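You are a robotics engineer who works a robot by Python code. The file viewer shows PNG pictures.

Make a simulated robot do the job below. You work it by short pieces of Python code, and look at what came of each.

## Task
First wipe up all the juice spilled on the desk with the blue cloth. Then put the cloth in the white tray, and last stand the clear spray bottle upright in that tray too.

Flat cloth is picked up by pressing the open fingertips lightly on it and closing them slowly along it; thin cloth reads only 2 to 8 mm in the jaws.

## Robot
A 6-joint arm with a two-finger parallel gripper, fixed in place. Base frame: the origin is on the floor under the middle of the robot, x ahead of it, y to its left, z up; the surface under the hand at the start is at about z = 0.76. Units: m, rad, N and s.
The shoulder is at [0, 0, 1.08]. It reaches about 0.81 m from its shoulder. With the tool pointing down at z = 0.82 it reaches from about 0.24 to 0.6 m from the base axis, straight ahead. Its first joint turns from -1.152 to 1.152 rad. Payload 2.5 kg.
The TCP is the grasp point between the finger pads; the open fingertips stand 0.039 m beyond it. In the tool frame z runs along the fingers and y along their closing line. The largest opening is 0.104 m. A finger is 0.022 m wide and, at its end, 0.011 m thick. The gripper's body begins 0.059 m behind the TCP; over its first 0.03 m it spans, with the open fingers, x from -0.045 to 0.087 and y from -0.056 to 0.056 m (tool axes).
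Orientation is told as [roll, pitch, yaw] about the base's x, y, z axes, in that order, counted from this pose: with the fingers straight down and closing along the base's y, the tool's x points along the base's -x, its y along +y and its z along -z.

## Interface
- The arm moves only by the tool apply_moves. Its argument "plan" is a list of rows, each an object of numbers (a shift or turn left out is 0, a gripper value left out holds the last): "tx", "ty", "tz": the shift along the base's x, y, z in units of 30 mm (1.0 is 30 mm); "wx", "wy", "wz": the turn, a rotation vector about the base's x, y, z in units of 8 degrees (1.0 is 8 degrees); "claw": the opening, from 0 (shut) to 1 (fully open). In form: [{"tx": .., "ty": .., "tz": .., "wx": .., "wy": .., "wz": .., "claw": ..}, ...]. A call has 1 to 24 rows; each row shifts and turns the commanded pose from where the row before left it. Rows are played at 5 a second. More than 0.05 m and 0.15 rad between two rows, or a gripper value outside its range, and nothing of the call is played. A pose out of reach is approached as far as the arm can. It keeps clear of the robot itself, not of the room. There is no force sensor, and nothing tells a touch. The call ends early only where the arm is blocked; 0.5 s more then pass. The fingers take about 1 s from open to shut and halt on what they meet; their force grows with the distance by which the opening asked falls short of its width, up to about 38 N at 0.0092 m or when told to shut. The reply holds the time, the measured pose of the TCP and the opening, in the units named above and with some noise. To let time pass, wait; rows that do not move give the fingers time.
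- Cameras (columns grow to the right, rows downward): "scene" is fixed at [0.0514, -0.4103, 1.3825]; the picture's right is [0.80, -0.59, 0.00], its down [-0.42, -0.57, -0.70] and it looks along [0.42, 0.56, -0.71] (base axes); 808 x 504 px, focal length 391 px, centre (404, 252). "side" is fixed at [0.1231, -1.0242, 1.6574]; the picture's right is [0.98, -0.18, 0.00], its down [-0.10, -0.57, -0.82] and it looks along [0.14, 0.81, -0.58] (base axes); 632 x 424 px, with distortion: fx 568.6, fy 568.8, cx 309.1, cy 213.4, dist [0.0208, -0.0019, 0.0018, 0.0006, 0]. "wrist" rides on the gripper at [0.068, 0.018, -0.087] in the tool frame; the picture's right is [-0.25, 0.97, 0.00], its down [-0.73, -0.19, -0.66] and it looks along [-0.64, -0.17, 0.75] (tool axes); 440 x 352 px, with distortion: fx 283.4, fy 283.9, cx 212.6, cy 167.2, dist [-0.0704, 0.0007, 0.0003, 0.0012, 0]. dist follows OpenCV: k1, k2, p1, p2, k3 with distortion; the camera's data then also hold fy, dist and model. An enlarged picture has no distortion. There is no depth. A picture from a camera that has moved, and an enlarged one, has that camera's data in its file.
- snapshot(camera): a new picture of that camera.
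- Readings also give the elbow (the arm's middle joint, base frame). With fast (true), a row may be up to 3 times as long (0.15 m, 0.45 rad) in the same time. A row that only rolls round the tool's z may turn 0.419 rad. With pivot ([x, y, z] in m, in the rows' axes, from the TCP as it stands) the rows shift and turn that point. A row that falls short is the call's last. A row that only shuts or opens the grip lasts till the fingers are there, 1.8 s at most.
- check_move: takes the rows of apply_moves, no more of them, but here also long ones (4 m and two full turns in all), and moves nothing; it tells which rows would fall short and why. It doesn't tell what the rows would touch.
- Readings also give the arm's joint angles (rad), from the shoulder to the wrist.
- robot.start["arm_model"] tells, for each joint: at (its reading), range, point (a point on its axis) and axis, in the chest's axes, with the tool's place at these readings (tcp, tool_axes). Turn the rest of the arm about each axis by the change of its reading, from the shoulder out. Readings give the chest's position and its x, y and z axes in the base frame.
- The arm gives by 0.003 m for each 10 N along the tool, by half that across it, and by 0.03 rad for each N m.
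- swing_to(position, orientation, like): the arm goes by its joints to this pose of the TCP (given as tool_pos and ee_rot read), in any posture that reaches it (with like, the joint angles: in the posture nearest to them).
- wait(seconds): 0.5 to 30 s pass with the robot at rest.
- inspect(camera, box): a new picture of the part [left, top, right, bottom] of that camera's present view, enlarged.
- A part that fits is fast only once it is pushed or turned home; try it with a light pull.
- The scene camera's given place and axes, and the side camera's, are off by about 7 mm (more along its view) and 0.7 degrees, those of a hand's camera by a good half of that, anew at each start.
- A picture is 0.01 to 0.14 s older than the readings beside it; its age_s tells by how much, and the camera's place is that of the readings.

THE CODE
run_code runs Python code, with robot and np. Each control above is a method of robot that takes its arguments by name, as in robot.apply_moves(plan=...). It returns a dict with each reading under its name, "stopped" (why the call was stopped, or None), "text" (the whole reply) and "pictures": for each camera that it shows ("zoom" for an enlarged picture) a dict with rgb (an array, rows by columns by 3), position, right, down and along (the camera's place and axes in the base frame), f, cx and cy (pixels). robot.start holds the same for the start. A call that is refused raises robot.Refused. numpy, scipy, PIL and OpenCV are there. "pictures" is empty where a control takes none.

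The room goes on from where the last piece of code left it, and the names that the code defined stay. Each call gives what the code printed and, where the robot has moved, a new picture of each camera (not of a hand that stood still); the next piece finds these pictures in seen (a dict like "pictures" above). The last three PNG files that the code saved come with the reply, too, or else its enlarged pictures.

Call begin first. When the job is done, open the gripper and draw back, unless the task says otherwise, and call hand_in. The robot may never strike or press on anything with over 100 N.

Request:
begin()

```text
The code runs in /workdir/runs/start0.
time_s: 0.0
tool_pos: [0.4335, -0.1051, 1.0642]
ee_rot: [0.001, 0.001, 0.001]
width: 0.1042
joint angles: [0.237, 0.518, 0.0, 1.457, -0.391, 1.377, -0.627]
elbow: [0.1819, -0.0423, 1.3526]
chest position: [0.0008, 0.0, 1.0803]
chest axes: [[1.0, 0.0, 0.0], [0.0, 1.0, 0.0], [0.0, 0.0, 1.0]]
at 0 s; pictures: scene, wrist, side
```

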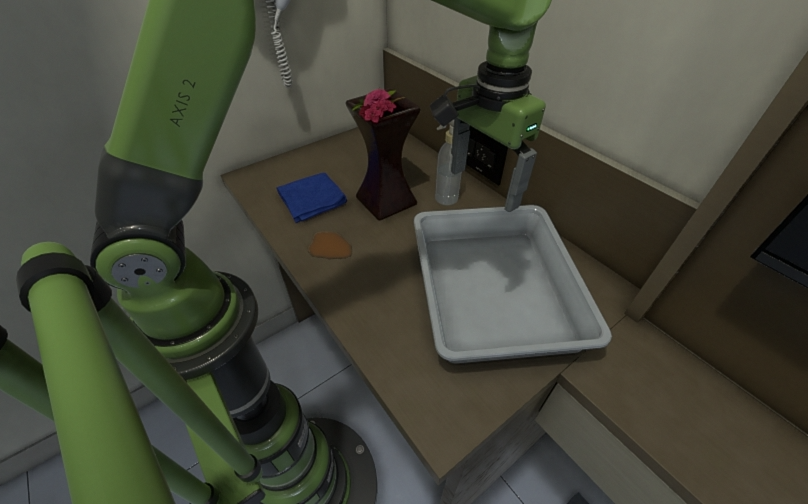

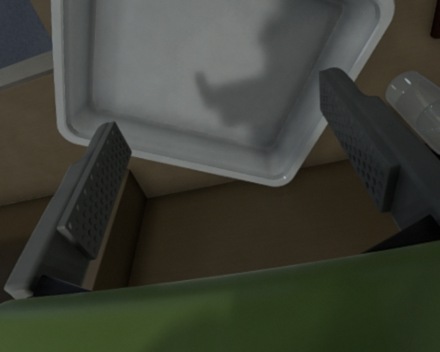

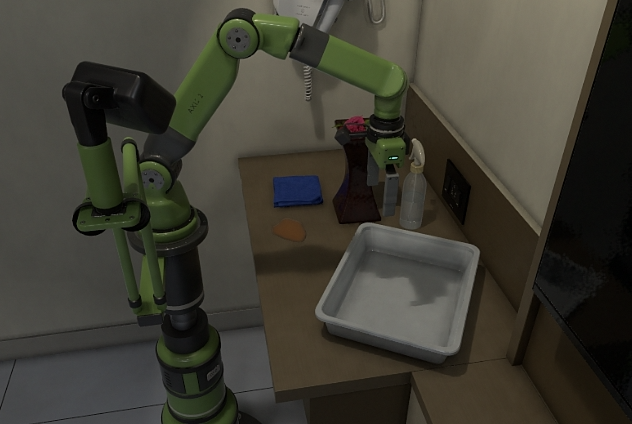

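```python
import numpy as np, cv2
from PIL import Image
print(robot.start.keys())
for k,v in robot.start.items():
    if k!='pictures': print(k, v)
for c,p in robot.start['pictures'].items():
    print(c,{k:v for k,v in p.items() if k!='rgb'})
r1=robot.inspect(camera='scene',box=[250,140,410,280])
r2=robot.inspect(camera='side',box=[250,100,460,260])
r3=robot.inspect(camera='scene',box=[380,80,520,220])
```

```text
dict_keys(['stopped', 'text', 'time_s', 'tool_pos', 'ee_rot', 'width', 'joint angles', 'elbow', 'chest position', 'chest axes', 'pictures', 'arm_model'])
stopped None
text time_s: 0.0
tool_pos: [0.4335, -0.1051, 1.0642]
ee_rot: [0.001, 0.001, 0.001]
width: 0.1042
joint angles: [0.237, 0.518, 0.0, 1.457, -0.391, 1.377, -0.627]
elbow: [0.1819, -0.0423, 1.3526]
chest position: [0.0008, 0.0, 1.0803]
chest axes: [[1.0, 0.0, 0.0], [0.0, 1.0, 0.0], [0.0, 0.0, 1.0]]
time_s 0.0
tool_pos [0.4335, -0.1051, 1.0642]
ee_rot [0.001, 0.001, 0.001]
width 0.1042
joint angles [0.237, 0.518, 0.0, 1.457, -0.391, 1.377, -0.627]
elbow [0.1819, -0.0423, 1.3526]
chest position [0.0008, 0.0, 1.0803]
chest axes [[1.0, 0.0, 0.0], [0.0, 1.0, 0.0], [0.0, 0.0, 1.0]]
arm_model {'at': [0.23667, 0.51819, 0.0, 1.45718, -0.39113, 1.37776, -0.6271], 'range': [[-1.11701, 1.11701], [-1.46608, 2.05949], [0.0, 0.0], [0.03491, 2.56563], [-2.86234, 2.86234], [-2.86234, 2.86234], [-3.00197, 3.00197]], 'point': [[0.0, 0.0, -0.115], [0.0, 0.0, 0.0], [0.0477, -0.0115, 0.086], [0.182, -0.0439, 0.2731], [0.2697, -0.065, 0.2643], [0.4337, -0.1046, 0.192], [0.4338, -0.1047, 0.128]], 'axis': [[0.0, 0.0, -1.0], [0.2345, 0.9721, 0.0], [0.0, 0.0, 0.0], [0.2345, 0.9721, 0.0], [0.8937, -0.2156, -0.3935], [0.5084, 0.7008, -0.5004], [0.0003, -0.0005, -1.0]], 'slides': [False, False, False, False, False, False, False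], 'tcp': [0.4338, -0.1047, -0.0165], 'tool_axes': [[-1.0, 0.0002, -0.0003], [0.0002, 1.0, -0.0005], [0.0003, -0.0005, -1.0]]}
scene {'position': array([ 0.0514, -0.4103,  1.3825]), 'right': array([ 0.8049, -0.5935,  0.    ]), 'down': array([-0.4235, -0.5744, -0.7005]), 'along': array([ 0.4157,  0.5638, -0.7136]), 'f': 391.3, 'cx': 404.0, 'cy': 252.0, 'age_s': 0.035}
wrist {'position': array([ 0.3648, -0.0874,  1.149 ]), 'right': array([ 0.2526,  0.9675, -0.0022]), 'down': array([ 0.7297, -0.189 ,  0.6572]), 'along': array([ 0.6354, -0.1676, -0.7537]), 'f': 283.4, 'cx': 212.6, 'cy': 167.2, 'fy': 283.9, 'dist': array([-0.0704,  0.0007,  0.0003,  0.0012,  0.    ]), 'model': 'radial', 'age_s': 0.043}
side {'position': array([ 0.1231, -1.0242,  1.6574]), 'right': array([ 0.9842, -0.1768,  0.    ]), 'down': array([-0.1017, -0.566 , -0.8181]), 'along': array([ 0.1447,  0.8052, -0.5751]), 'f': 568.6, 'cx': 309.1, 'cy': 213.4, 'fy': 568.8, 'dist': array([ 0.0208, -0.0019,  0.0018,  0.0006,  0.    ]), 'model': 'radial', 'age_s': 0.03}
at 0 s; pictures: 002_zoom.png, 003_zoom.png, 004_zoom.png
```

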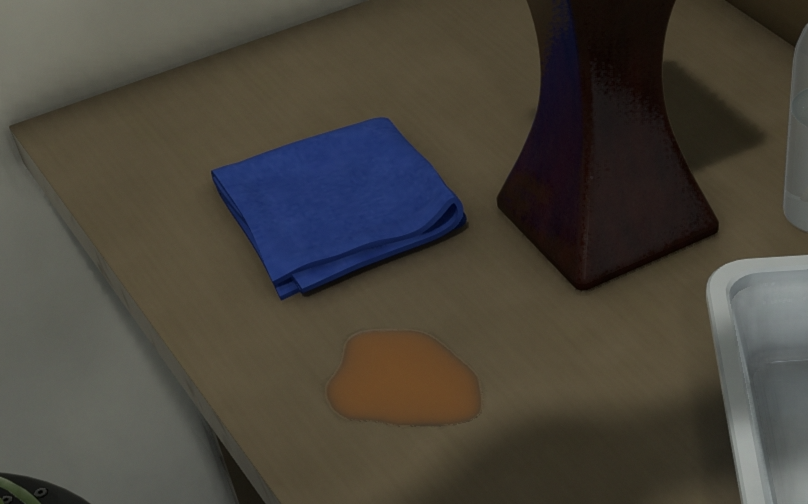

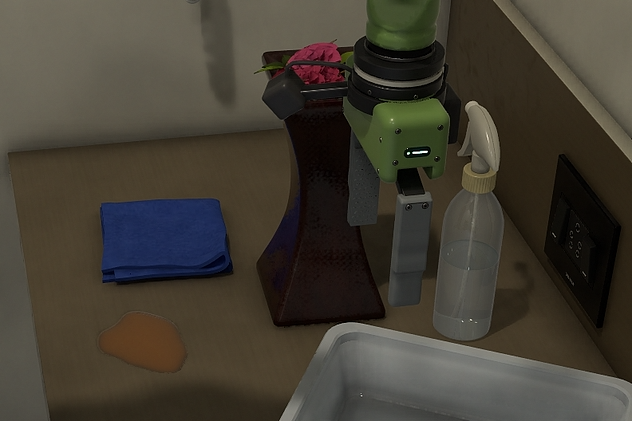

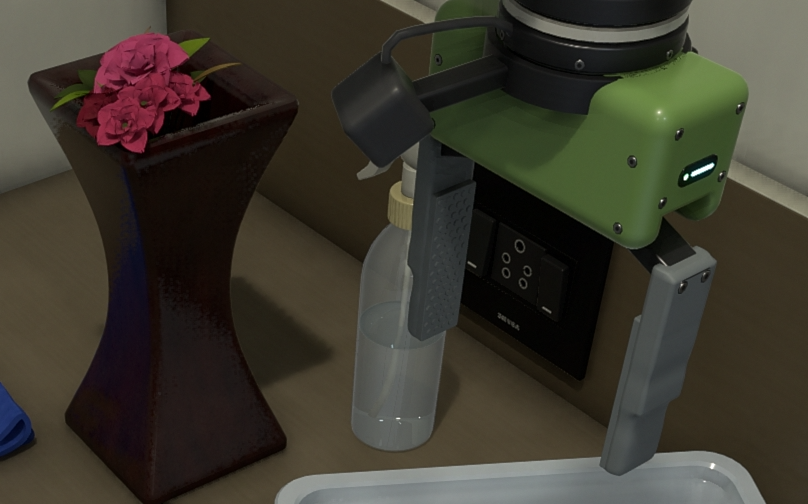

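```python
def ray(p,u,v):
    fy=p.get('fy',p['f'])
    if 'dist' in p and p.get('dist') is not None:
        K=np.array([[p['f'],0,p['cx']],[0,fy,p['cy']],[0,0,1.]])
        x,y=cv2.undistortPoints(np.array([[[u,v]]],float),K,np.array(p['dist'],float))[0,0]
    else:
        x,y=(u-p['cx'])/p['f'],(v-p['cy'])/fy
    d=np.array(p['right'])*x+np.array(p['down'])*y+np.array(p['along'])
    return np.array(p['position'],float),d/np.linalg.norm(d)
def onz(p,u,v,z=0.76):
    o,d=ray(p,u,v); return o+d*(z-o[2])/d[2]
def tri(*obs):
    A=np.zeros((3,3));b=np.zeros(3);rs=[]
    for p,u,v in obs:
        o,d=ray(p,u,v);M=np.eye(3)-np.outer(d,d);A+=M;b+=M@o;rs.append((o,M))
    X=np.linalg.solve(A,b)
    return X.round(4),[round(float(np.linalg.norm(M@(X-o))),4) for o,M in rs]
def proj(p,X):
    X=np.array(X,float)-p['position'];x=X@p['right']/(X@p['along']);y=X@p['down']/(X@p['along'])
    if p.get('dist') is not None:
        k1,k2,p1,p2,k3=p['dist'];r2=x*x+y*y;k=1+k1*r2+k2*r2*r2+k3*r2**3
        x,y=x*k+2*p1*x*y+p2*(r2+2*x*x),y*k+p1*(r2+2*y*y)+2*p2*x*y
    return np.array([p['f']*x+p['cx'],p.get('fy',p['f'])*y+p['cy']])
np.set_printoptions(precision=4,suppress=True)
A=r1['pictures']['zoom'];B=r2['pictures']['zoom'];C=r3['pictures']['zoom']
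print({k:v for k,v in A.items() if k!='rgb'})
print('desk corner',tri((A,10,127),(B,8,153)))
print('cloth far-left',tri((A,212,170),(B,101,204)))
print('cloth far-right',tri((A,386,118),(B,218,199)))
print('cloth near-left',tri((A,281,299),(B,103,281)))
print('cloth near-right',tri((A,466,222),(B,232,271)))
print('vase nl',tri((A,583,290),(B,276,326)))
print('vase nr',tri((A,718,230),(B,385,316)))
print('vase fl',tri((A,498,207),(B,257,266)))
for nm,(u,v) in dict(l=(327,390),t=(390,329),r=(482,400),b=(430,426),tl=(350,335),c=(405,380)).items(): print('juice A',nm,onz(A,u,v))
for nm,(u,v) in dict(l=(98,340),t=(138,311),r=(187,352),b=(165,373),c=(145,342)).items(): print('juice B',nm,onz(B,u,v))
print('nozzle',tri((C,359,177),(B,460,154)))
print('bottle base',onz(C,393,425),onz(B,462,322))
print('collar',tri((C,408,205),(B,479,180)))
print('vase top',tri((C,133,166),(B,285,100)),tri((C,30,78),(B,262,53)))
S=robot.start['pictures']['scene'];D=robot.start['pictures']['side'];W=robot.start['pictures']['wrist']
print('tray', tri((S,417,213),(D,361,224)),tri((S,541,207),(D,479,247)),tri((S,610,342),(D,456,354)),tri((S,441,358),(D,316,314)))
```

```text
{'position': array([ 0.0514, -0.4103,  1.3825]), 'right': array([ 0.8049, -0.5935,  0.    ]), 'down': array([-0.4235, -0.5744, -0.7005]), 'along': array([ 0.4157,  0.5638, -0.7136]), 'f': 1408.7, 'cx': 670.4, 'cy': 403.2, 'age_s': 0.035}
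desk corner (array([0.1884, 0.6943, 0.7039]), [0.011, 0.011])
cloth far-left (array([0.2865, 0.4973, 0.7341]), [0.0107, 0.0107])
cloth far-right (array([0.4205, 0.4647, 0.7457]), [0.01, 0.01])
cloth near-left (array([0.2706, 0.3552, 0.7168]), [0.0079, 0.0079])
cloth near-right (array([0.4128, 0.3351, 0.7294]), [0.0097, 0.0097])
vase nl (array([0.4365, 0.2166, 0.7347]), [0.0091, 0.0091])
vase nr (array([0.5536, 0.2142, 0.7342]), [0.0086, 0.0086])
vase fl (array([0.4406, 0.3347, 0.732 ]), [0.0086, 0.0086])
juice A l [0.2481 0.2182 0.76  ]
juice A t [0.3069 0.2448 0.76  ]
juice A r [0.3216 0.1532 0.76  ]
juice A b [0.2845 0.1528 0.76  ]
juice A tl [0.2832 0.2552 0.76  ]
juice A c [0.2917 0.1971 0.76  ]
juice B l [0.2401 0.1785 0.76  ]
juice B t [0.2869 0.2208 0.76  ]
juice B r [0.3245 0.1431 0.76  ]
juice B b [0.2976 0.1136 0.76  ]
juice B c [0.286  0.1668 0.76  ]
nozzle (array([0.6181, 0.224 , 0.9202]), [0.0089, 0.0089])
bottle base [0.6188 0.1727 0.76  ] [0.6091 0.1434 0.76  ]
collar (array([0.6248, 0.1826, 0.9149]), [0.0103, 0.0103])
vase top (array([0.4283, 0.1971, 1.0053]), [0.0028, 0.0028]) (array([0.4286, 0.3029, 1.0095]), [0.0085, 0.0085])
tray (array([0.4646, 0.1042, 0.8158]), [0.0128, 0.0128]) (array([ 0.7191, -0.0339,  0.8077]), [0.0071, 0.0071]) (array([ 0.5408, -0.333 ,  0.7982]), [0.0051, 0.0051]) (array([ 0.2909, -0.1853,  0.8013]), [0.0031, 0.0031])
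at 0 s; pictures: none, as the robot has not moved
```

```python
from scipy.spatial.transform import Rotation as Rot
R0=np.diag([-1.,1,-1])
def Rof(rpy): return Rot.from_euler('xyz',rpy).as_matrix()@R0
def rpyof(R): return Rot.from_matrix(R@R0).as_euler('xyz')
def Rdeg(r=0,p=0,y=0): return Rof(np.radians([r,p,y]))
cmd={'p':np.array([0.4338+0.0,-0.1047,1.0635]),'R':Rof([0,0,0])}
last=robot.start
def rows_to(p,R,p0=None,R0_=None,step=0.03,rstep=7,claw=None,nmin=1):
    p0=cmd['p'] if p0 is None else p0; Ra=cmd['R'] if R0_ is None else R0_
    dp=np.array(p,float)-p0; rv=Rot.from_matrix(R@Ra.T).as_rotvec()
    n=max(nmin,int(np.ceil(np.linalg.norm(dp)/step-1e-9)),int(np.ceil(np.degrees(np.linalg.norm(rv))/rstep-1e-9)))
    d=dp/n/0.03; w=np.degrees(rv)/n/8
    row=dict(tx=float(d[0]),ty=float(d[1]),tz=float(d[2]),wx=float(w[0]),wy=float(w[1]),wz=float(w[2]))
    if claw is not None: row['claw']=float(claw)
    return [dict(row) for _ in range(n)]
def report(r):
    print('t',r['time_s'],'pos',r['tool_pos'],'rpy',np.degrees(r['ee_rot']).round(1),'w',r['width'],'stopped',r['stopped'],'err',(np.array(r['tool_pos'])-cmd['p']).round(4),'q',r['joint angles'])
def play(rows):
    global last
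    for i in range(0,len(rows),24):
        ch=rows[i:i+24]
        r=robot.apply_moves(plan=ch); last=r
        for w in ch:
            cmd['p']=cmd['p']+0.03*np.array([w.get('tx',0),w.get('ty',0),w.get('tz',0)])
            cmd['R']=Rot.from_rotvec(np.radians(8)*np.array([w.get('wx',0),w.get('wy',0),w.get('wz',0)])).as_matrix()@cmd['R']
        report(r)
        if r['stopped']:
            print(r['text']); cmd['p']=np.array(r['tool_pos']);cmd['R']=Rof(r['ee_rot'])
            raise RuntimeError('stopped')
    return r
def move(p=None,R=None,**k):
    return play(rows_to(cmd['p'] if p is None else p,cmd['R'] if R is None else R,**k))
def check(*poses):
    p0,Ra=cmd['p'],cmd['R'];rows=[]
    for p,R in poses:
        rows+=rows_to(p,R,p0,Ra,step=10,rstep=1000);p0,Ra=np.array(p,float),R
    r=robot.check_move(plan=rows);print(r['text']);return r
check(([0.33,-0.05,1.08],Rdeg(0,0,30)),([0.30,0.08,1.06],Rdeg(0,0,80)))
```

```text
every row is in reach
at 0 s; pictures: scene, wrist, side
```

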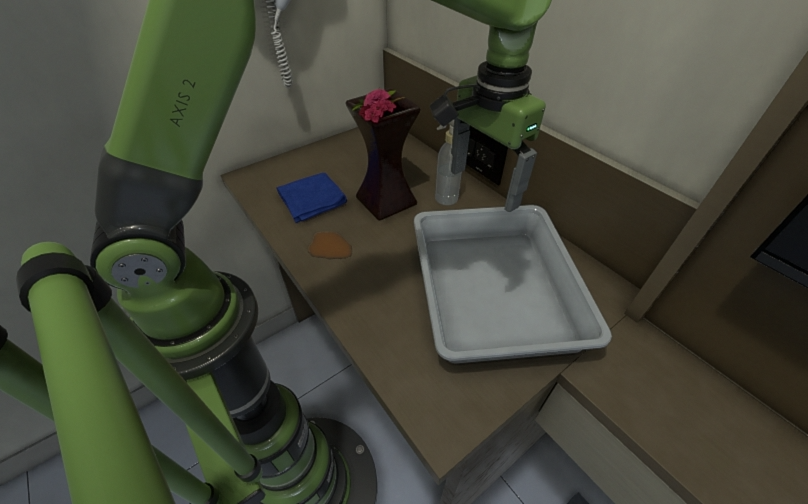

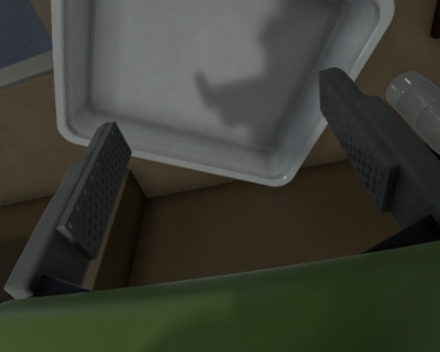

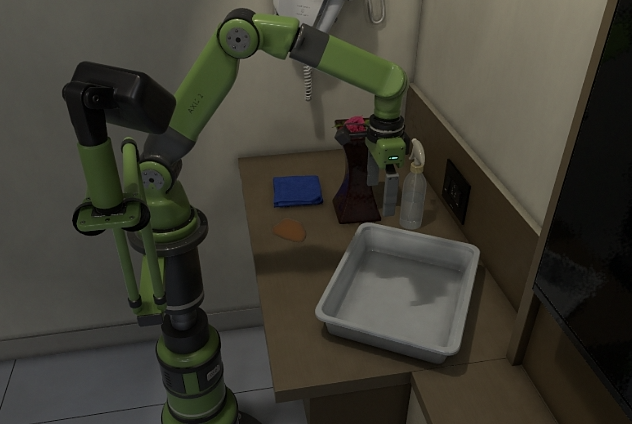

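```python
views={}
def keep(name):
    d={}
    for c in ['wrist','scene','side']:
        r=robot.snapshot(camera=c); d[c]=r['pictures'][c]
    d['tcp']=np.array(r['tool_pos']);d['R']=Rof(r['ee_rot']);d['w']=r['width'];d['cmdp']=cmd['p'].copy();d['cmdR']=cmd['R'].copy();d['q']=r['joint angles']
    views[name]=d;return d
def show(p,name='v.png',s=2.5,gain=1.6,box=None):
    im=p['rgb']
    if box is not None: im=im[box[1]:box[3],box[0]:box[2]]
    im=cv2.resize(im,None,fx=s,fy=s,interpolation=cv2.INTER_CUBIC)
    im=(255*(np.clip(im/255.*gain,0,1))**0.9).astype(np.uint8)
    Image.fromarray(im).save(name)
keep('v0')
move([0.42,-0.03,1.08],Rdeg(0,0,60))
keep('v1'); 
z=robot.inspect(camera='wrist',box=[0,0,440,352]); print(z['pictures']['zoom']['rgb'].shape)
show(views['v1']['wrist'],'v1.png',s=2)
```

```text
Traceback (most recent call last):
  File "code4", line 15, in <module>
    keep('v0')
    ~~~~^^^^^^
  File "code4", line 7, in keep
    d['tcp']=np.array(r['tool_pos']);d['R']=Rof(r['ee_rot']);d['w']=r['width'];d['cmdp']=cmd['p'].copy();d['cmdR']=cmd['R'].copy();d['q']=r['joint angles']
                      ~^^^^^^^^^^^^
KeyError: 'tool_pos'
at 0 s; pictures: none, as the robot has not moved
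```

```python
def keep(name):
    d={}
    for c in ['wrist','scene','side']:
        r=robot.snapshot(camera=c); d[c]=r['pictures'][c]
    r=last
    d['tcp']=np.array(r['tool_pos']);d['R']=Rof(r['ee_rot']);d['w']=r['width'];d['cmdp']=cmd['p'].copy();d['cmdR']=cmd['R'].copy();d['q']=r['joint angles']
    views[name]=d;return d
keep('v0')
move([0.42,-0.03,1.08],Rdeg(0,0,60))
keep('v1'); 
show(views['v1']['wrist'],'v1.png',s=2)
```

```text
t 2.3 pos [0.4208, -0.029, 1.0788] rpy [-0.2  0.1 59.9] w 0.1042 stopped None err [ 0.0008  0.001  -0.0012] q [0.07, 0.429, 0.0, 1.543, -0.393, 1.379, -1.508]
at 2 s; pictures: scene, wrist, side, v1.png
```

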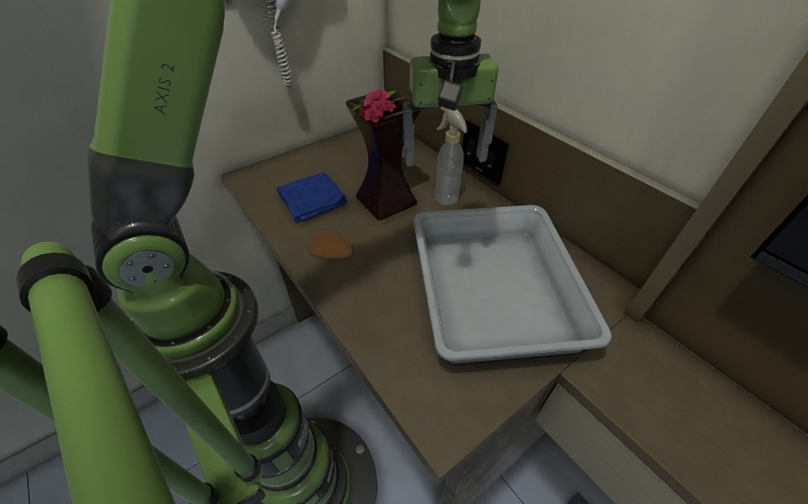

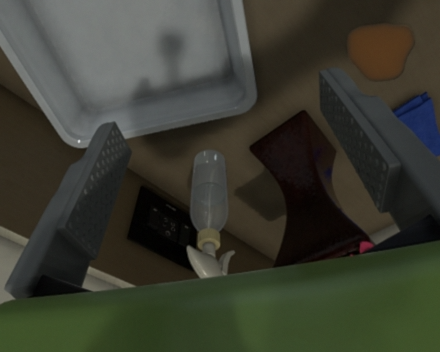

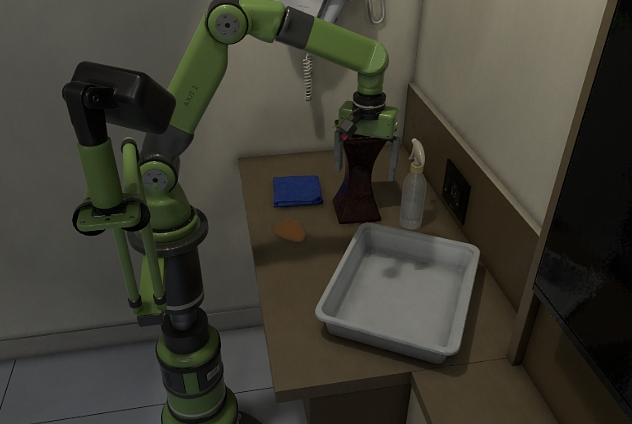

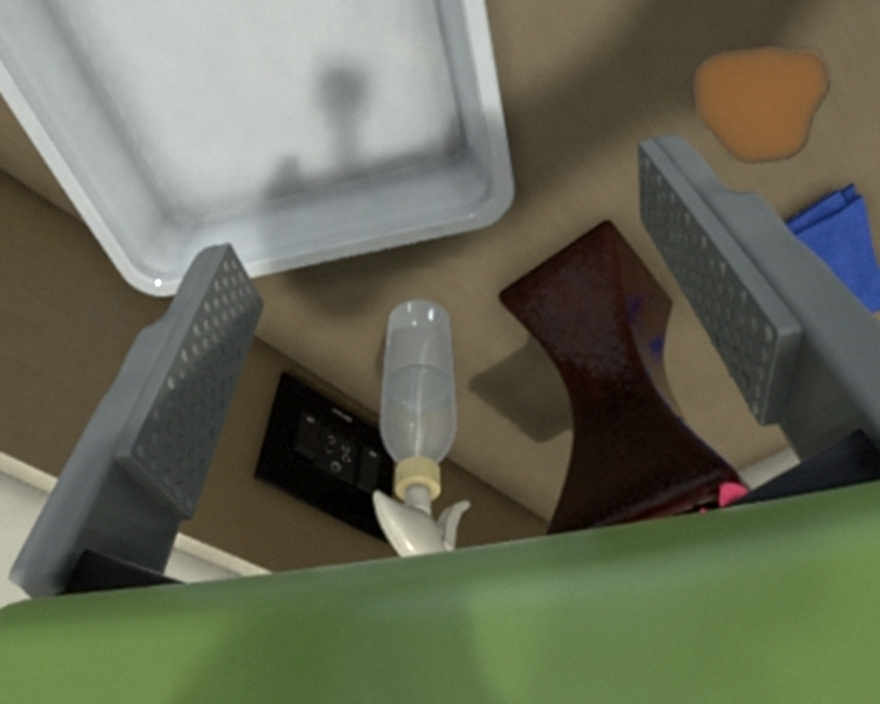

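```python
zb=robot.inspect(camera='scene',box=[410,90,490,215])['pictures']['zoom']
zb2=robot.inspect(camera='side',box=[375,130,455,235])['pictures']['zoom']
move([0.32,0.02,1.04],Rdeg(0,0,85)); keep('v2'); show(views['v2']['wrist'],'v2.png',s=2)
move([0.28,0.16,0.98],Rdeg(0,0,95)); keep('v3'); show(views['v3']['wrist'],'v3.png',s=2)
Image.fromarray(np.hstack([cv2.resize(zb['rgb'],None,fx=700/zb['rgb'].shape[0],fy=700/zb['rgb'].shape[0]),cv2.resize(zb2['rgb'],None,fx=700/zb2['rgb'].shape[0],fy=700/zb2['rgb'].shape[0])])).save('b.png')
print(zb['rgb'].shape,zb2['rgb'].shape)
```

```text
t 3.6 pos [0.3195, 0.0208, 1.0377] rpy [-0.2 -0.1 85.1] w 0.1042 stopped None err [-0.0005  0.0008 -0.0023] q [-0.063, 0.206, 0.0, 2.059, -0.274, 1.019, -1.695]
t 5.3 pos [0.2804, 0.1577, 0.9796] rpy [ 0.1  0.1 95. ] w 0.1042 stopped None err [ 0.0004 -0.0023 -0.0004] q [-0.513, 0.335, 0.0, 2.138, -0.201, 0.78, -1.347]
(504, 808, 3) (421, 632, 3)
at 5 s; pictures: scene, wrist, side, v2.png, v3.png
```

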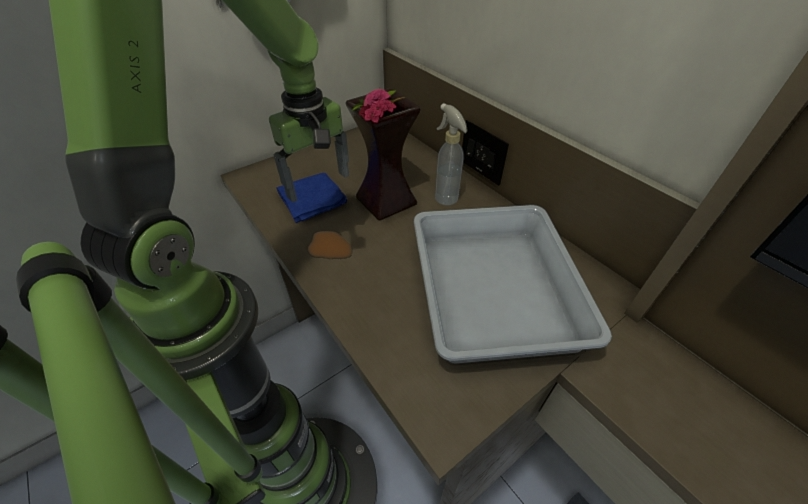

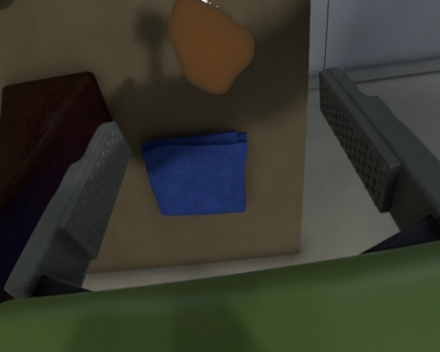

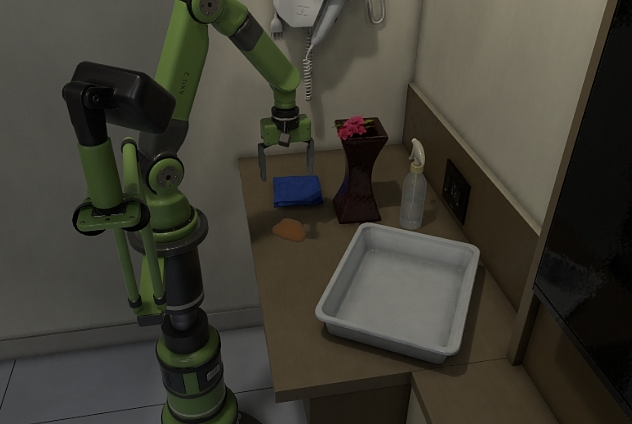

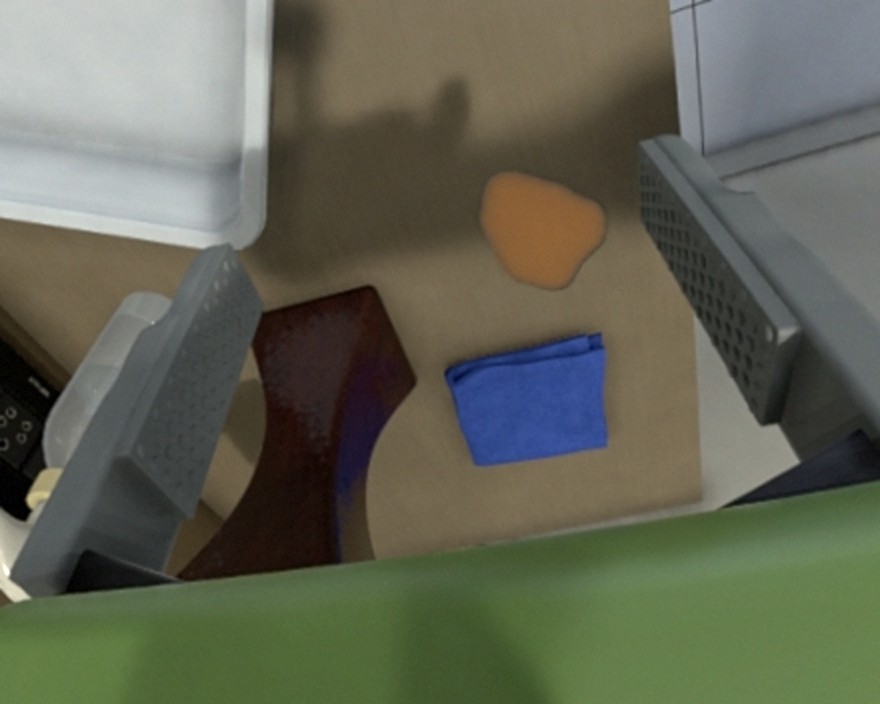

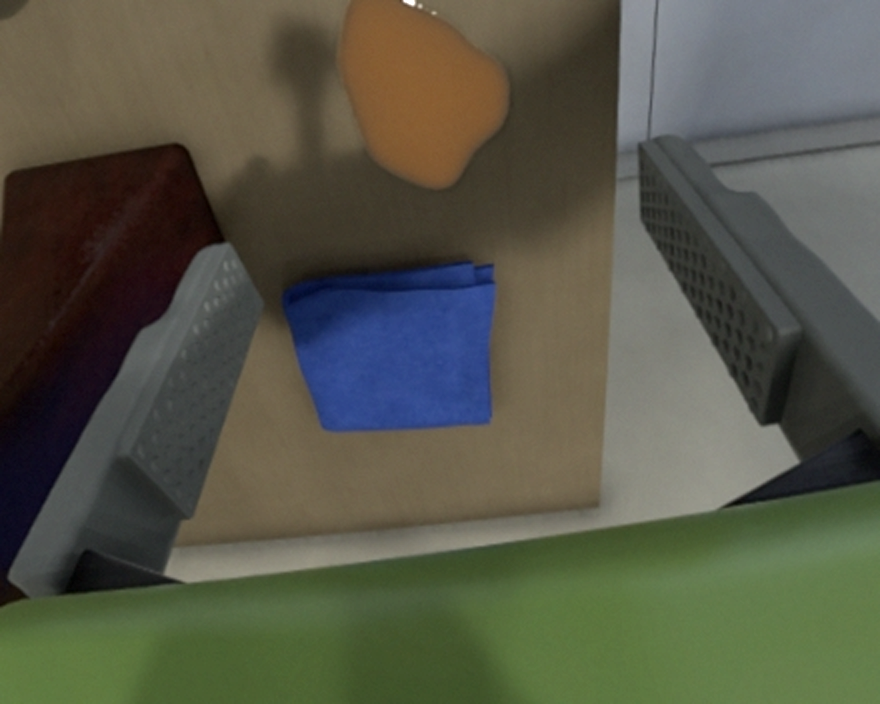

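```python
def w(n,u,v,s=2): return (views[n]['wrist'],(u+0.5)/s-0.5,(v+0.5)/s-0.5)
print('cloth near-left(-x)',tri(w('v1',853,185),w('v2',601,334),w('v3',493,265)))
print('cloth far-left',tri(w('v2',607,446),w('v3',491,422)))
print('cloth far-right',tri(w('v2',477,465),w('v3',325,430)))
print('cloth near-right',tri(w('v2',446,373),w('v3',284,294)))
print('vase nl',tri(w('v1',609,220),w('v2',373,286),w('v3',183,143)))
print('vase nr',tri(w('v1',500,295),w('v3',6,175)))
print('desk corner',tri(w('v2',702,501),w('v3',599,506)))
def juice_contour(p,z=0.76):
    im=p['rgb'].astype(float);m=((im[...,0]>1.55*im[...,1])&(im[...,1]>1.35*im[...,2])&(im[...,0]>55)).astype(np.uint8)
    m=cv2.morphologyEx(m,cv2.MORPH_OPEN,np.ones((3,3),np.uint8))
    cs,_=cv2.findContours(m,cv2.RETR_EXTERNAL,cv2.CHAIN_APPROX_NONE);c=max(cs,key=cv2.contourArea)[:,0]
    P=np.array([onz(p,u,v,z) for u,v in c]);M=cv2.moments((P[:,:2]*1000).astype(np.float32))
    return P,np.array([M['m10']/M['m00'],M['m01']/M['m00']])/1000,M['m00']
for z in [0.75,0.76,0.77]:
  for n in ['v1','v2']:
    P,c,a=juice_contour(views[n]['wrist'],z);print(z,n,c,round(a),P.min(0),P.max(0))
  for p in [A,B]:
    P,c,a=juice_contour(p,z);print(z,'fix',c,round(a),P.min(0),P.max(0))
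show(zb,'b1.png',s=1.3);show(zb2,'b2.png',s=1.5)
```

```text
cloth near-left(-x) (array([0.2607, 0.3088, 0.7466]), [0.0016, 0.002, 0.0007])
cloth far-left (array([0.2768, 0.4463, 0.7663]), [0.0006, 0.0006])
cloth far-right (array([0.4094, 0.428 , 0.7702]), [0.0002, 0.0002])
cloth near-right (array([0.3994, 0.295 , 0.7647]), [0.0, 0.0])
vase nl (array([0.4268, 0.1894, 0.755 ]), [0.0013, 0.0019, 0.0009])
vase nr (array([0.5402, 0.1836, 0.7577]), [0.0008, 0.0008])
desk corner (array([0.1852, 0.5892, 0.7658]), [0.0005, 0.0005])
Traceback (most recent call last):
  File "code7", line 18, in <module>
    P,c,a=juice_contour(views[n]['wrist'],z);print(z,n,c,round(a),P.min(0),P.max(0))
          ~~~~~~~~~~~~~^^^^^^^^^^^^^^^^^^^^^
  File "code7", line 13, in juice_contour
    cs,_=cv2.findContours(m,cv2.RETR_EXTERNAL,cv2.CHAIN_APPROX_NONE);c=max(cs,key=cv2.contourArea)[:,0]
                                                                       ~~~^^^^^^^^^^^^^^^^^^^^^^^^
ValueError: max() iterable argument is empty
at 5 s; pictures: none, as the robot has not moved
```

```python
print(views['v1']['wrist']['rgb'][50,380],views['v1']['wrist']['rgb'][20,330],views['v2']['wrist']['rgb'][115,272],A['rgb'][380,400],A['rgb'][380,550],B['rgb'][340,140],B['rgb'][340,220])
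def juice_contour(p,z=0.76):
    im=cv2.GaussianBlur(p['rgb'].astype(float),(3,3),0);m=((im[...,0]>1.38*im[...,1])&(im[...,1]>1.35*im[...,2])&(im[...,0]>55)).astype(np.uint8)
    m=cv2.morphologyEx(m,cv2.MORPH_OPEN,np.ones((3,3),np.uint8))
    cs,_=cv2.findContours(m,cv2.RETR_EXTERNAL,cv2.CHAIN_APPROX_NONE);c=max(cs,key=cv2.contourArea)[:,0]
    P=np.array([onz(p,u,v,z) for u,v in c]);M=cv2.moments((P[:,:2]*1000).astype(np.float32))
    return P,np.array([M['m10']/M['m00'],M['m01']/M['m00']])/1000,M['m00']
for z in [0.75,0.76,0.77]:
  for n in ['v1','v2','v3']:
    P,c,a=juice_contour(views[n]['wrist'],z);print(z,n,c,round(a),P.min(0),P.max(0))
  for p in [A,B]:
    P,c,a=juice_contour(p,z);print(z,'fix',c,round(a),P.min(0),P.max(0))
show(zb,'b1.png',s=1.3);show(zb2,'b2.png',s=1.5)
zc=robot.inspect(camera='scene',box=[270,170,355,225])['pictures']['zoom'];show(zc,'c.png',s=1.2)
```

```text
[83 55 28] [41 36 27] [83 55 29] [105  71  39] [87 77 59] [94 62 34] [73 63 45]
0.75 v1 [0.2918 0.1861] 5413 [0.2478 0.1347 0.75  ] [0.3279 0.2371 0.75  ]
0.75 v2 [0.29   0.1901] 5572 [0.2458 0.1382 0.75  ] [0.3264 0.2418 0.75  ]
0.75 v3 [0.2896 0.1895] 5813 [0.2443 0.1371 0.75  ] [0.3268 0.2415 0.75  ]
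0.75 fix [0.2947 0.2086] 5411 [0.2509 0.1565 0.75  ] [0.3306 0.2597 0.75  ]
0.75 fix [0.2872 0.1803] 5471 [0.2424 0.1296 0.75  ] [0.3234 0.2307 0.75  ]
0.76 v1 [0.2937 0.1797] 5154 [0.2508 0.1295 0.76  ] [0.3289 0.2294 0.76  ]
0.76 v2 [0.2901 0.1837] 5277 [0.2471 0.1332 0.76  ] [0.3255 0.234  0.76  ]
0.76 v3 [0.289  0.1863] 5449 [0.2451 0.1356 0.76  ] [0.325  0.2367 0.76  ]
0.76 fix [0.2909 0.1988] 5242 [0.2477 0.1475 0.76  ] [0.3262 0.2491 0.76  ]
0.76 fix [0.2853 0.1671] 5351 [0.2411 0.1169 0.76  ] [0.3212 0.2169 0.76  ]
0.77 v1 [0.2956 0.1732] 4902 [0.2538 0.1243 0.77  ] [0.33   0.2217 0.77  ]
0.77 v2 [0.2903 0.1774] 4990 [0.2485 0.1283 0.77  ] [0.3247 0.2263 0.77  ]
0.77 v3 [0.2883 0.1832] 5098 [0.2459 0.134  0.77  ] [0.3232 0.2319 0.77  ]
0.77 fix [0.287 0.189] 5075 [0.2446 0.1385 0.77  ] [0.3218 0.2385 0.77  ]
0.77 fix [0.2835 0.1538] 5232 [0.2397 0.1042 0.77  ] [0.319 0.203 0.77 ]
at 5 s; pictures: b1.png, b2.png, c.png
```

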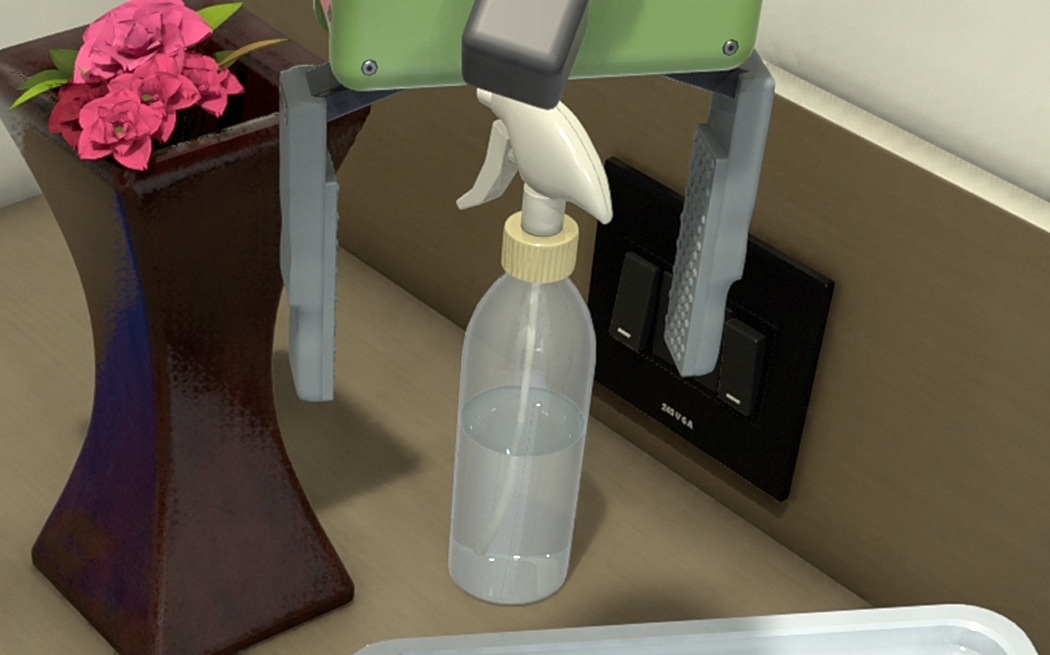

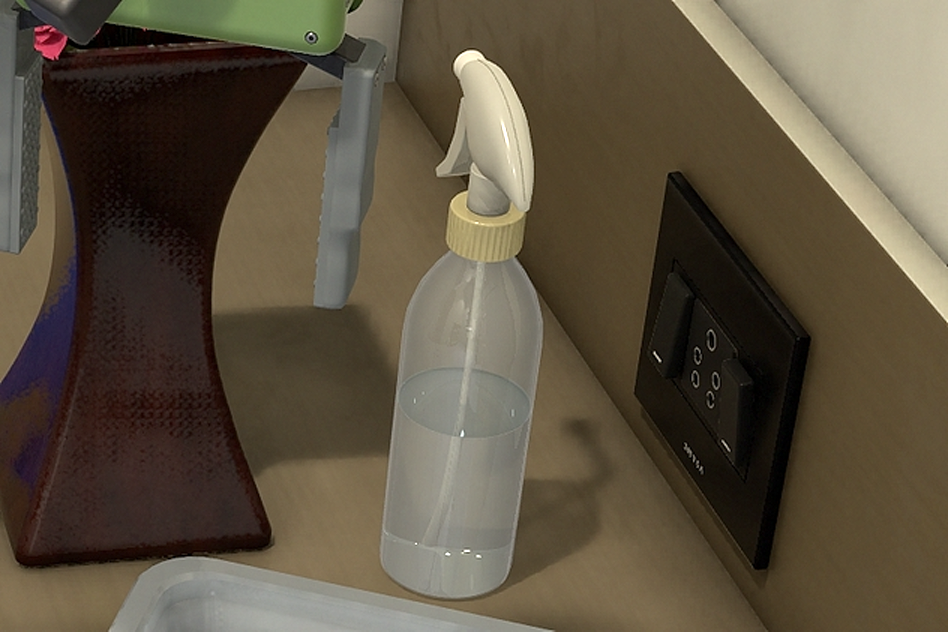

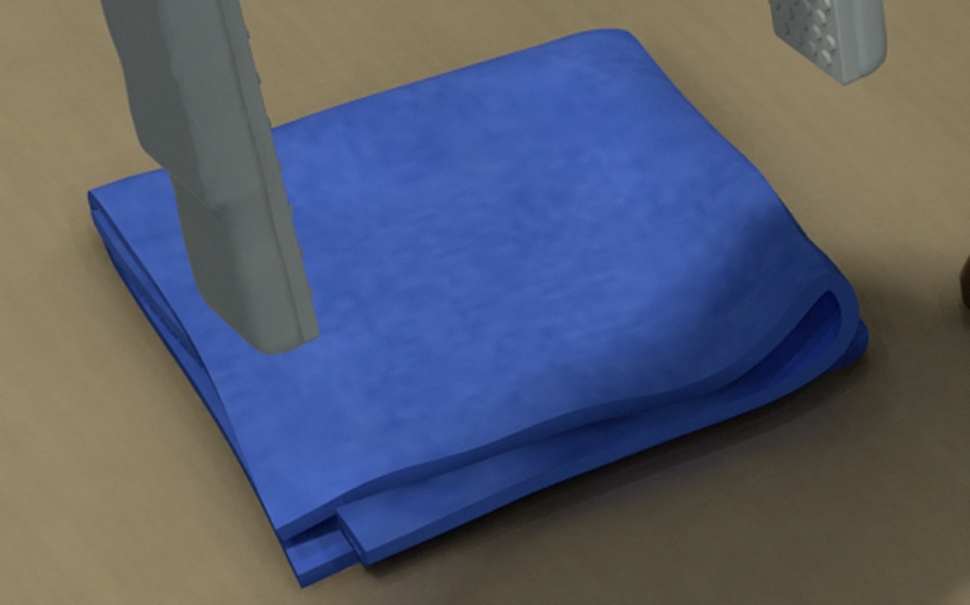

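```python
from scipy.optimize import least_squares
def corr(p,kind,x):
    # x: 18-vector: wrist(cam frame), scene, side
    o={'wrist':0,'scene':6,'side':12}[kind];M=np.array([p['right'],p['down'],p['along']]).T
    U,_,Vt=np.linalg.svd(M);M=U@Vt
    q=dict(p);q['position']=p['position']+M@x[o:o+3];M2=M@Rot.from_rotvec(x[o+3:o+6]).as_matrix()
    q['right'],q['down'],q['along']=M2.T;return q
def W_(n,u,v,s=2): return ('wrist',)+w(n,u,v,s)
def Sc(p,u,v,s=1): return ('scene',p,(u+.5)/s-.5,(v+.5)/s-.5)
def Sd(p,u,v,s=1): return ('side',p,(u+.5)/s-.5,(v+.5)/s-.5)
def jc(kind,p):
    P,c,a=juice_contour(p,0.757);uv=proj(p,[c[0],c[1],0.757]);return (kind,p,uv[0],uv[1])
pts={
 'deskc':[Sc(A,10,127),Sd(B,8,153),W_('v2',702,501),W_('v3',599,506)],
 'cl_nl':[Sc(A,281,299),Sd(B,103,281),W_('v1',853,185),W_('v2',601,334),W_('v3',493,265)],
 'cl_fl':[Sc(A,212,170),Sd(B,101,204),W_('v2',607,446),W_('v3',491,422)],
 'cl_fr':[Sc(A,386,118),Sd(B,218,199),W_('v2',477,465),W_('v3',325,430)],
 'v_nl':[Sc(A,583,290),Sd(B,276,326),W_('v1',609,220),W_('v2',373,286),W_('v3',183,143)],
 'v_nr':[Sc(A,718,230),Sd(B,385,316),W_('v1',500,295),W_('v3',6,175)],
 'v_fl':[Sc(A,498,207),Sd(B,257,266),W_('v1',672,311),W_('v2',416,381)],
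 'juice':[jc('scene',A),jc('side',B)]+[jc('wrist',views[n]['wrist']) for n in ['v1','v2','v3']],
 'collar':[Sc(zb,540,246,1.3),Sd(zb2,485,226,1.5),W_('v1',417,478)],
 'tail':[Sc(zb,606,222,1.3),Sd(zb2,524,211,1.5),W_('v1',377,491)],
 'trig':[Sc(zb,458,205,1.3),Sd(zb2,438,174,1.5),W_('v1',468,503)],
 'sw_bn':[Sc(zb,783,502,1.3),Sd(zb2,758,570,1.5),W_('v1',284,372)],
 'sw_tn':[Sc(zb,833,283,1.3),Sd(zb2,808,337,1.5),W_('v1',255,476)],
 'nozzle':[Sc(zb,485,96,1.3),Sd(zb2,463,62,1.5)],
}
def BA(pts,extra=None):
    names=list(pts);X0=np.array([tri(*[o[1:] for o in pts[n]])[0] for n in names])
    sig=np.array([.003,.003,.004,.006,.006,.006]+[.006,.006,.01,.01,.01,.01]*2)
    def res(z):
        x=z[:18];X=z[18:].reshape(-1,3);r=[x/sig]
        for n,P in zip(names,X):
            for k,p,u,v in pts[n]:
                r.append((proj(corr(p,k,x),P)-[u,v])/p['f']/{'wrist':0.004,'scene':0.0015,'side':0.0012}[k])
        if extra:
            for k,p,u,v,P in extra: r.append((proj(corr(p,k,x),P)-[u,v])/p['f']/{'wrist':0.008,'scene':0.003,'side':0.002}[k])
        return np.concatenate(r)
    s=least_squares(res,np.r_[np.zeros(18),X0.ravel()],loss='soft_l1')
    print('rms',np.sqrt(np.mean(s.fun**2)),'\n',s.x[:18].reshape(3,6))
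    out=dict(zip(names,s.x[18:].reshape(-1,3)))
    for n in names: print(n,out[n])
    return s.x[:18],out
xc,PT=BA(pts)
for n,kind in [('v3','scene'),('v3','side'),('v1','scene'),('v1','side')]:
    v=views[n];
    for sgn in [1,-1]:
        P=v['tcp']+v['R']@np.array([0,sgn*(0.052+0.0055),0.039]);print(n,kind,proj(corr(v[kind],kind,xc),P))
v=views['v3']
for sgn in [1,-1]:
    P=v['tcp']+v['R']@np.array([0.011,sgn*(0.052),0.039]);print('zc',proj(corr(zc,'scene',xc),P)*1.2, 'wrist',proj(corr(v['wrist'],'wrist',xc),P)*2)
v=views['v1']
for sgn in [1,-1]:
    P=v['tcp']+v['R']@np.array([0.011,sgn*(0.052),0.039]);print('zb',proj(corr(zb,'scene',xc),P)*1.3,'zb2',proj(corr(zb2,'side',xc),P)*1.5)
```

```text
rms 0.5063586536162125 
 [[ 0.0009 -0.0003 -0.0037  0.0058  0.002   0.0032]
 [ 0.0025  0.0065 -0.005  -0.0071  0.0024  0.0019]
 [ 0.0005  0.0015  0.0043  0.0059 -0.0016  0.0018]]
deskc [0.1797 0.6023 0.7561]
cl_nl [0.2584 0.2976 0.758 ]
cl_fl [0.2743 0.4356 0.7725]
cl_fr [0.4072 0.4236 0.7703]
v_nl [0.422  0.1835 0.7603]
v_nr [0.5345 0.1789 0.7614]
v_fl [0.4292 0.3037 0.753 ]
juice [0.2866 0.1838 0.7565]
collar [0.6068 0.1507 0.9334]
tail [0.6087 0.1165 0.9594]
trig [0.6036 0.2008 0.9315]
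sw_bn [0.7259 0.0891 0.7851]
sw_tn [0.7284 0.0891 0.9027]
nozzle [0.6057 0.1917 0.9858]
v3 scene [293.2568 198.0084]
v3 scene [345.2359 173.6897]
v3 side [264.2235 178.9207]
v3 side [310.2417 172.5239]
v1 scene [410.2291 161.6277]
v1 scene [482.0628 156.8883]
v1 side [339.2745 169.3963]
v1 side [392.2884 178.7077]
zc [337.3699 325.376 ] wrist [629.9941 132.7642]
zc [855.8777  79.7525] wrist [218.2454 234.0807]
zb [339.8214 394.8135] zb2 [ 24.2828 254.7091]
zb [684.5066 371.7994] zb2 [314.6654 306.1607]
at 5 s; pictures: none, as the robot has not moved
```

```python
move([0.29,0.22,0.97],Rdeg(0,0,45)); keep('v4')
move([0.29,0.33,0.92],Rdeg(0,0,-5)); keep('v5'); show(views['v5']['wrist'],'v5.png',s=2)
move([0.334,0.362,0.87],Rdeg(0,0,-5),claw=0.75); keep('v6'); show(views['v6']['wrist'],'v6.png',s=2)
show(views['v4']['wrist'],'v4.png',s=2)
```

```text
t 7.3 pos [0.2907, 0.2207, 0.9692] rpy [-0.1 -0.1 44.7] w 0.1042 stopped None err [ 0.0007  0.0007 -0.0008] q [-0.648, 0.449, 0.0, 1.986, -0.215, 0.819, -0.347]
t 9.3 pos [0.2891, 0.3288, 0.9192] rpy [-0.2  0.1 -5.3] w 0.1042 stopped None err [-0.0009 -0.0012 -0.0008] q [-0.852, 0.721, 0.0, 1.691, -0.227, 0.855, 0.721]
t 10.3 pos [0.3359, 0.3622, 0.8699] rpy [-0.2  0.1 -5. ] w 0.0778 stopped None err [ 0.0019  0.0002 -0.0001] q [-0.824, 0.949, 0.0, 1.408, -0.244, 0.92, 0.67]
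at 10 s; pictures: scene, wrist, side, v5.png, v6.png, v4.png
```

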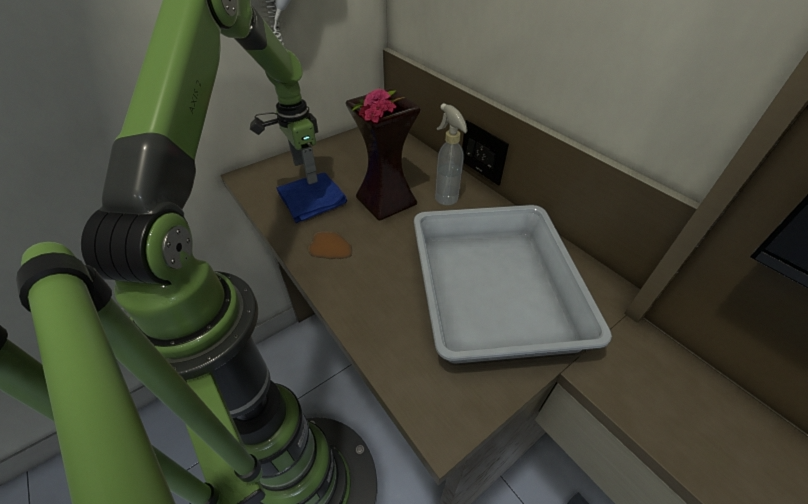

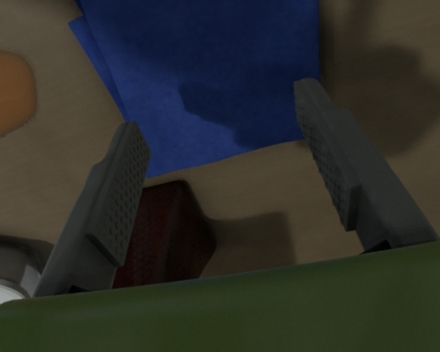

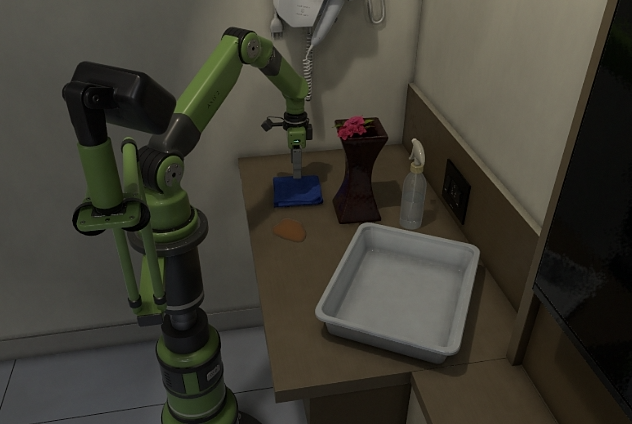

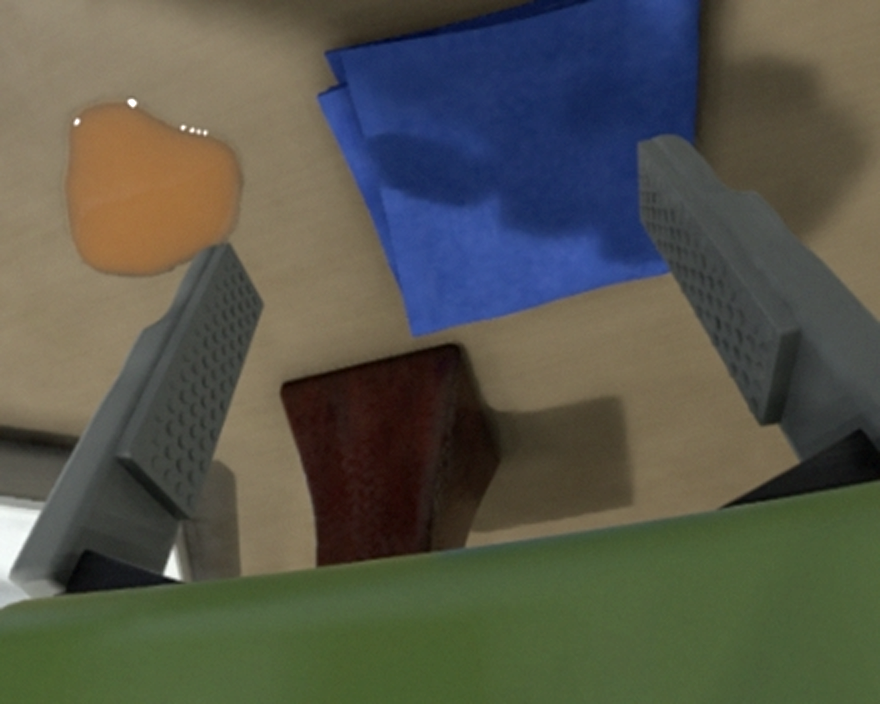

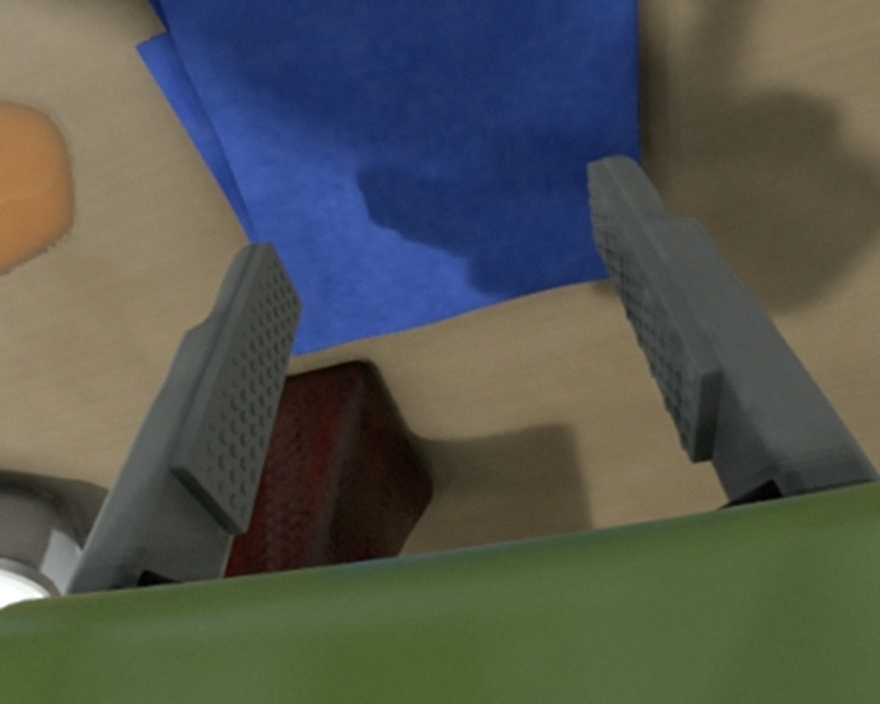

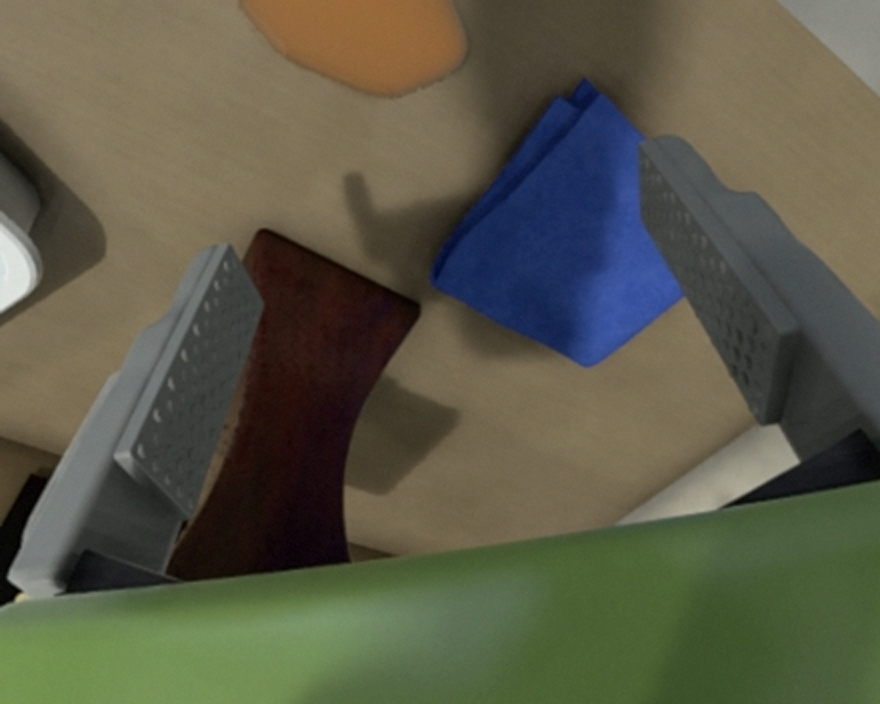

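```python
fz={}
for cl in [1.0,0.75,0.5,0.25,0.0]:
    r=play([dict(claw=cl),dict(claw=cl)])
    fz[cl]=dict(w=r['width'],tcp=np.array(r['tool_pos']),R=Rof(r['ee_rot']),wrist=robot.snapshot(camera='wrist')['pictures']['wrist'],side=robot.inspect(camera='side',box=[265,140,335,195])['pictures']['zoom'],scene=robot.inspect(camera='scene',box=[275,135,345,195])['pictures']['zoom'])
def grid(ims,name,cols,s=1,gain=1.6):
    ims=[cv2.resize(i,None,fx=s,fy=s,interpolation=cv2.INTER_CUBIC) for i in ims]
    while len(ims)%cols: ims.append(np.zeros_like(ims[0]))
    im=np.vstack([np.hstack(ims[i:i+cols]) for i in range(0,len(ims),cols)])
    Image.fromarray((255*(np.clip(im/255.*gain,0,1))**0.9).astype(np.uint8)).save(name)
grid([f['side']['rgb'][:,180:460] for f in fz.values()],'g1.png',5)
grid([f['scene']['rgb'][:,200:640] for f in fz.values()],'g2.png',3)
grid([f['wrist']['rgb'] for f in fz.values()],'g3.png',3)
print(fz[1.0]['side']['f'],fz[1.0]['scene']['f'])
```

```text
t 11.3 pos [0.3359, 0.3622, 0.8699] rpy [-0.2  0.1 -5. ] w 0.1038 stopped None err [ 0.0019  0.0002 -0.0001] q [-0.824, 0.949, 0.0, 1.408, -0.243, 0.918, 0.67]
t 12.3 pos [0.3359, 0.3622, 0.8699] rpy [-0.2  0.1 -5. ] w 0.0778 stopped None err [ 0.0019  0.0002 -0.0001] q [-0.824, 0.949, 0.0, 1.408, -0.243, 0.918, 0.67]
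t 13.3 pos [0.3359, 0.3622, 0.8699] rpy [-0.2  0.1 -5. ] w 0.0519 stopped None err [ 0.0019  0.0002 -0.0001] q [-0.824, 0.949, 0.0, 1.408, -0.243, 0.918, 0.67]
t 14.3 pos [0.3359, 0.3622, 0.8699] rpy [-0.2  0.1 -5. ] w 0.0256 stopped None err [ 0.0019  0.0002 -0.0001] q [-0.824, 0.949, 0.0, 1.408, -0.243, 0.918, 0.67]
t 15.3 pos [0.3359, 0.3622, 0.8699] rpy [-0.2  0.1 -5. ] w 0.0 stopped None err [ 0.0019  0.0002 -0.0001] q [-0.824, 0.949, 0.0, 1.408, -0.243, 0.918, 0.67]
4359.8 3287.1
at 15 s; pictures: scene, wrist, side, g1.png, g2.png, g3.png
```

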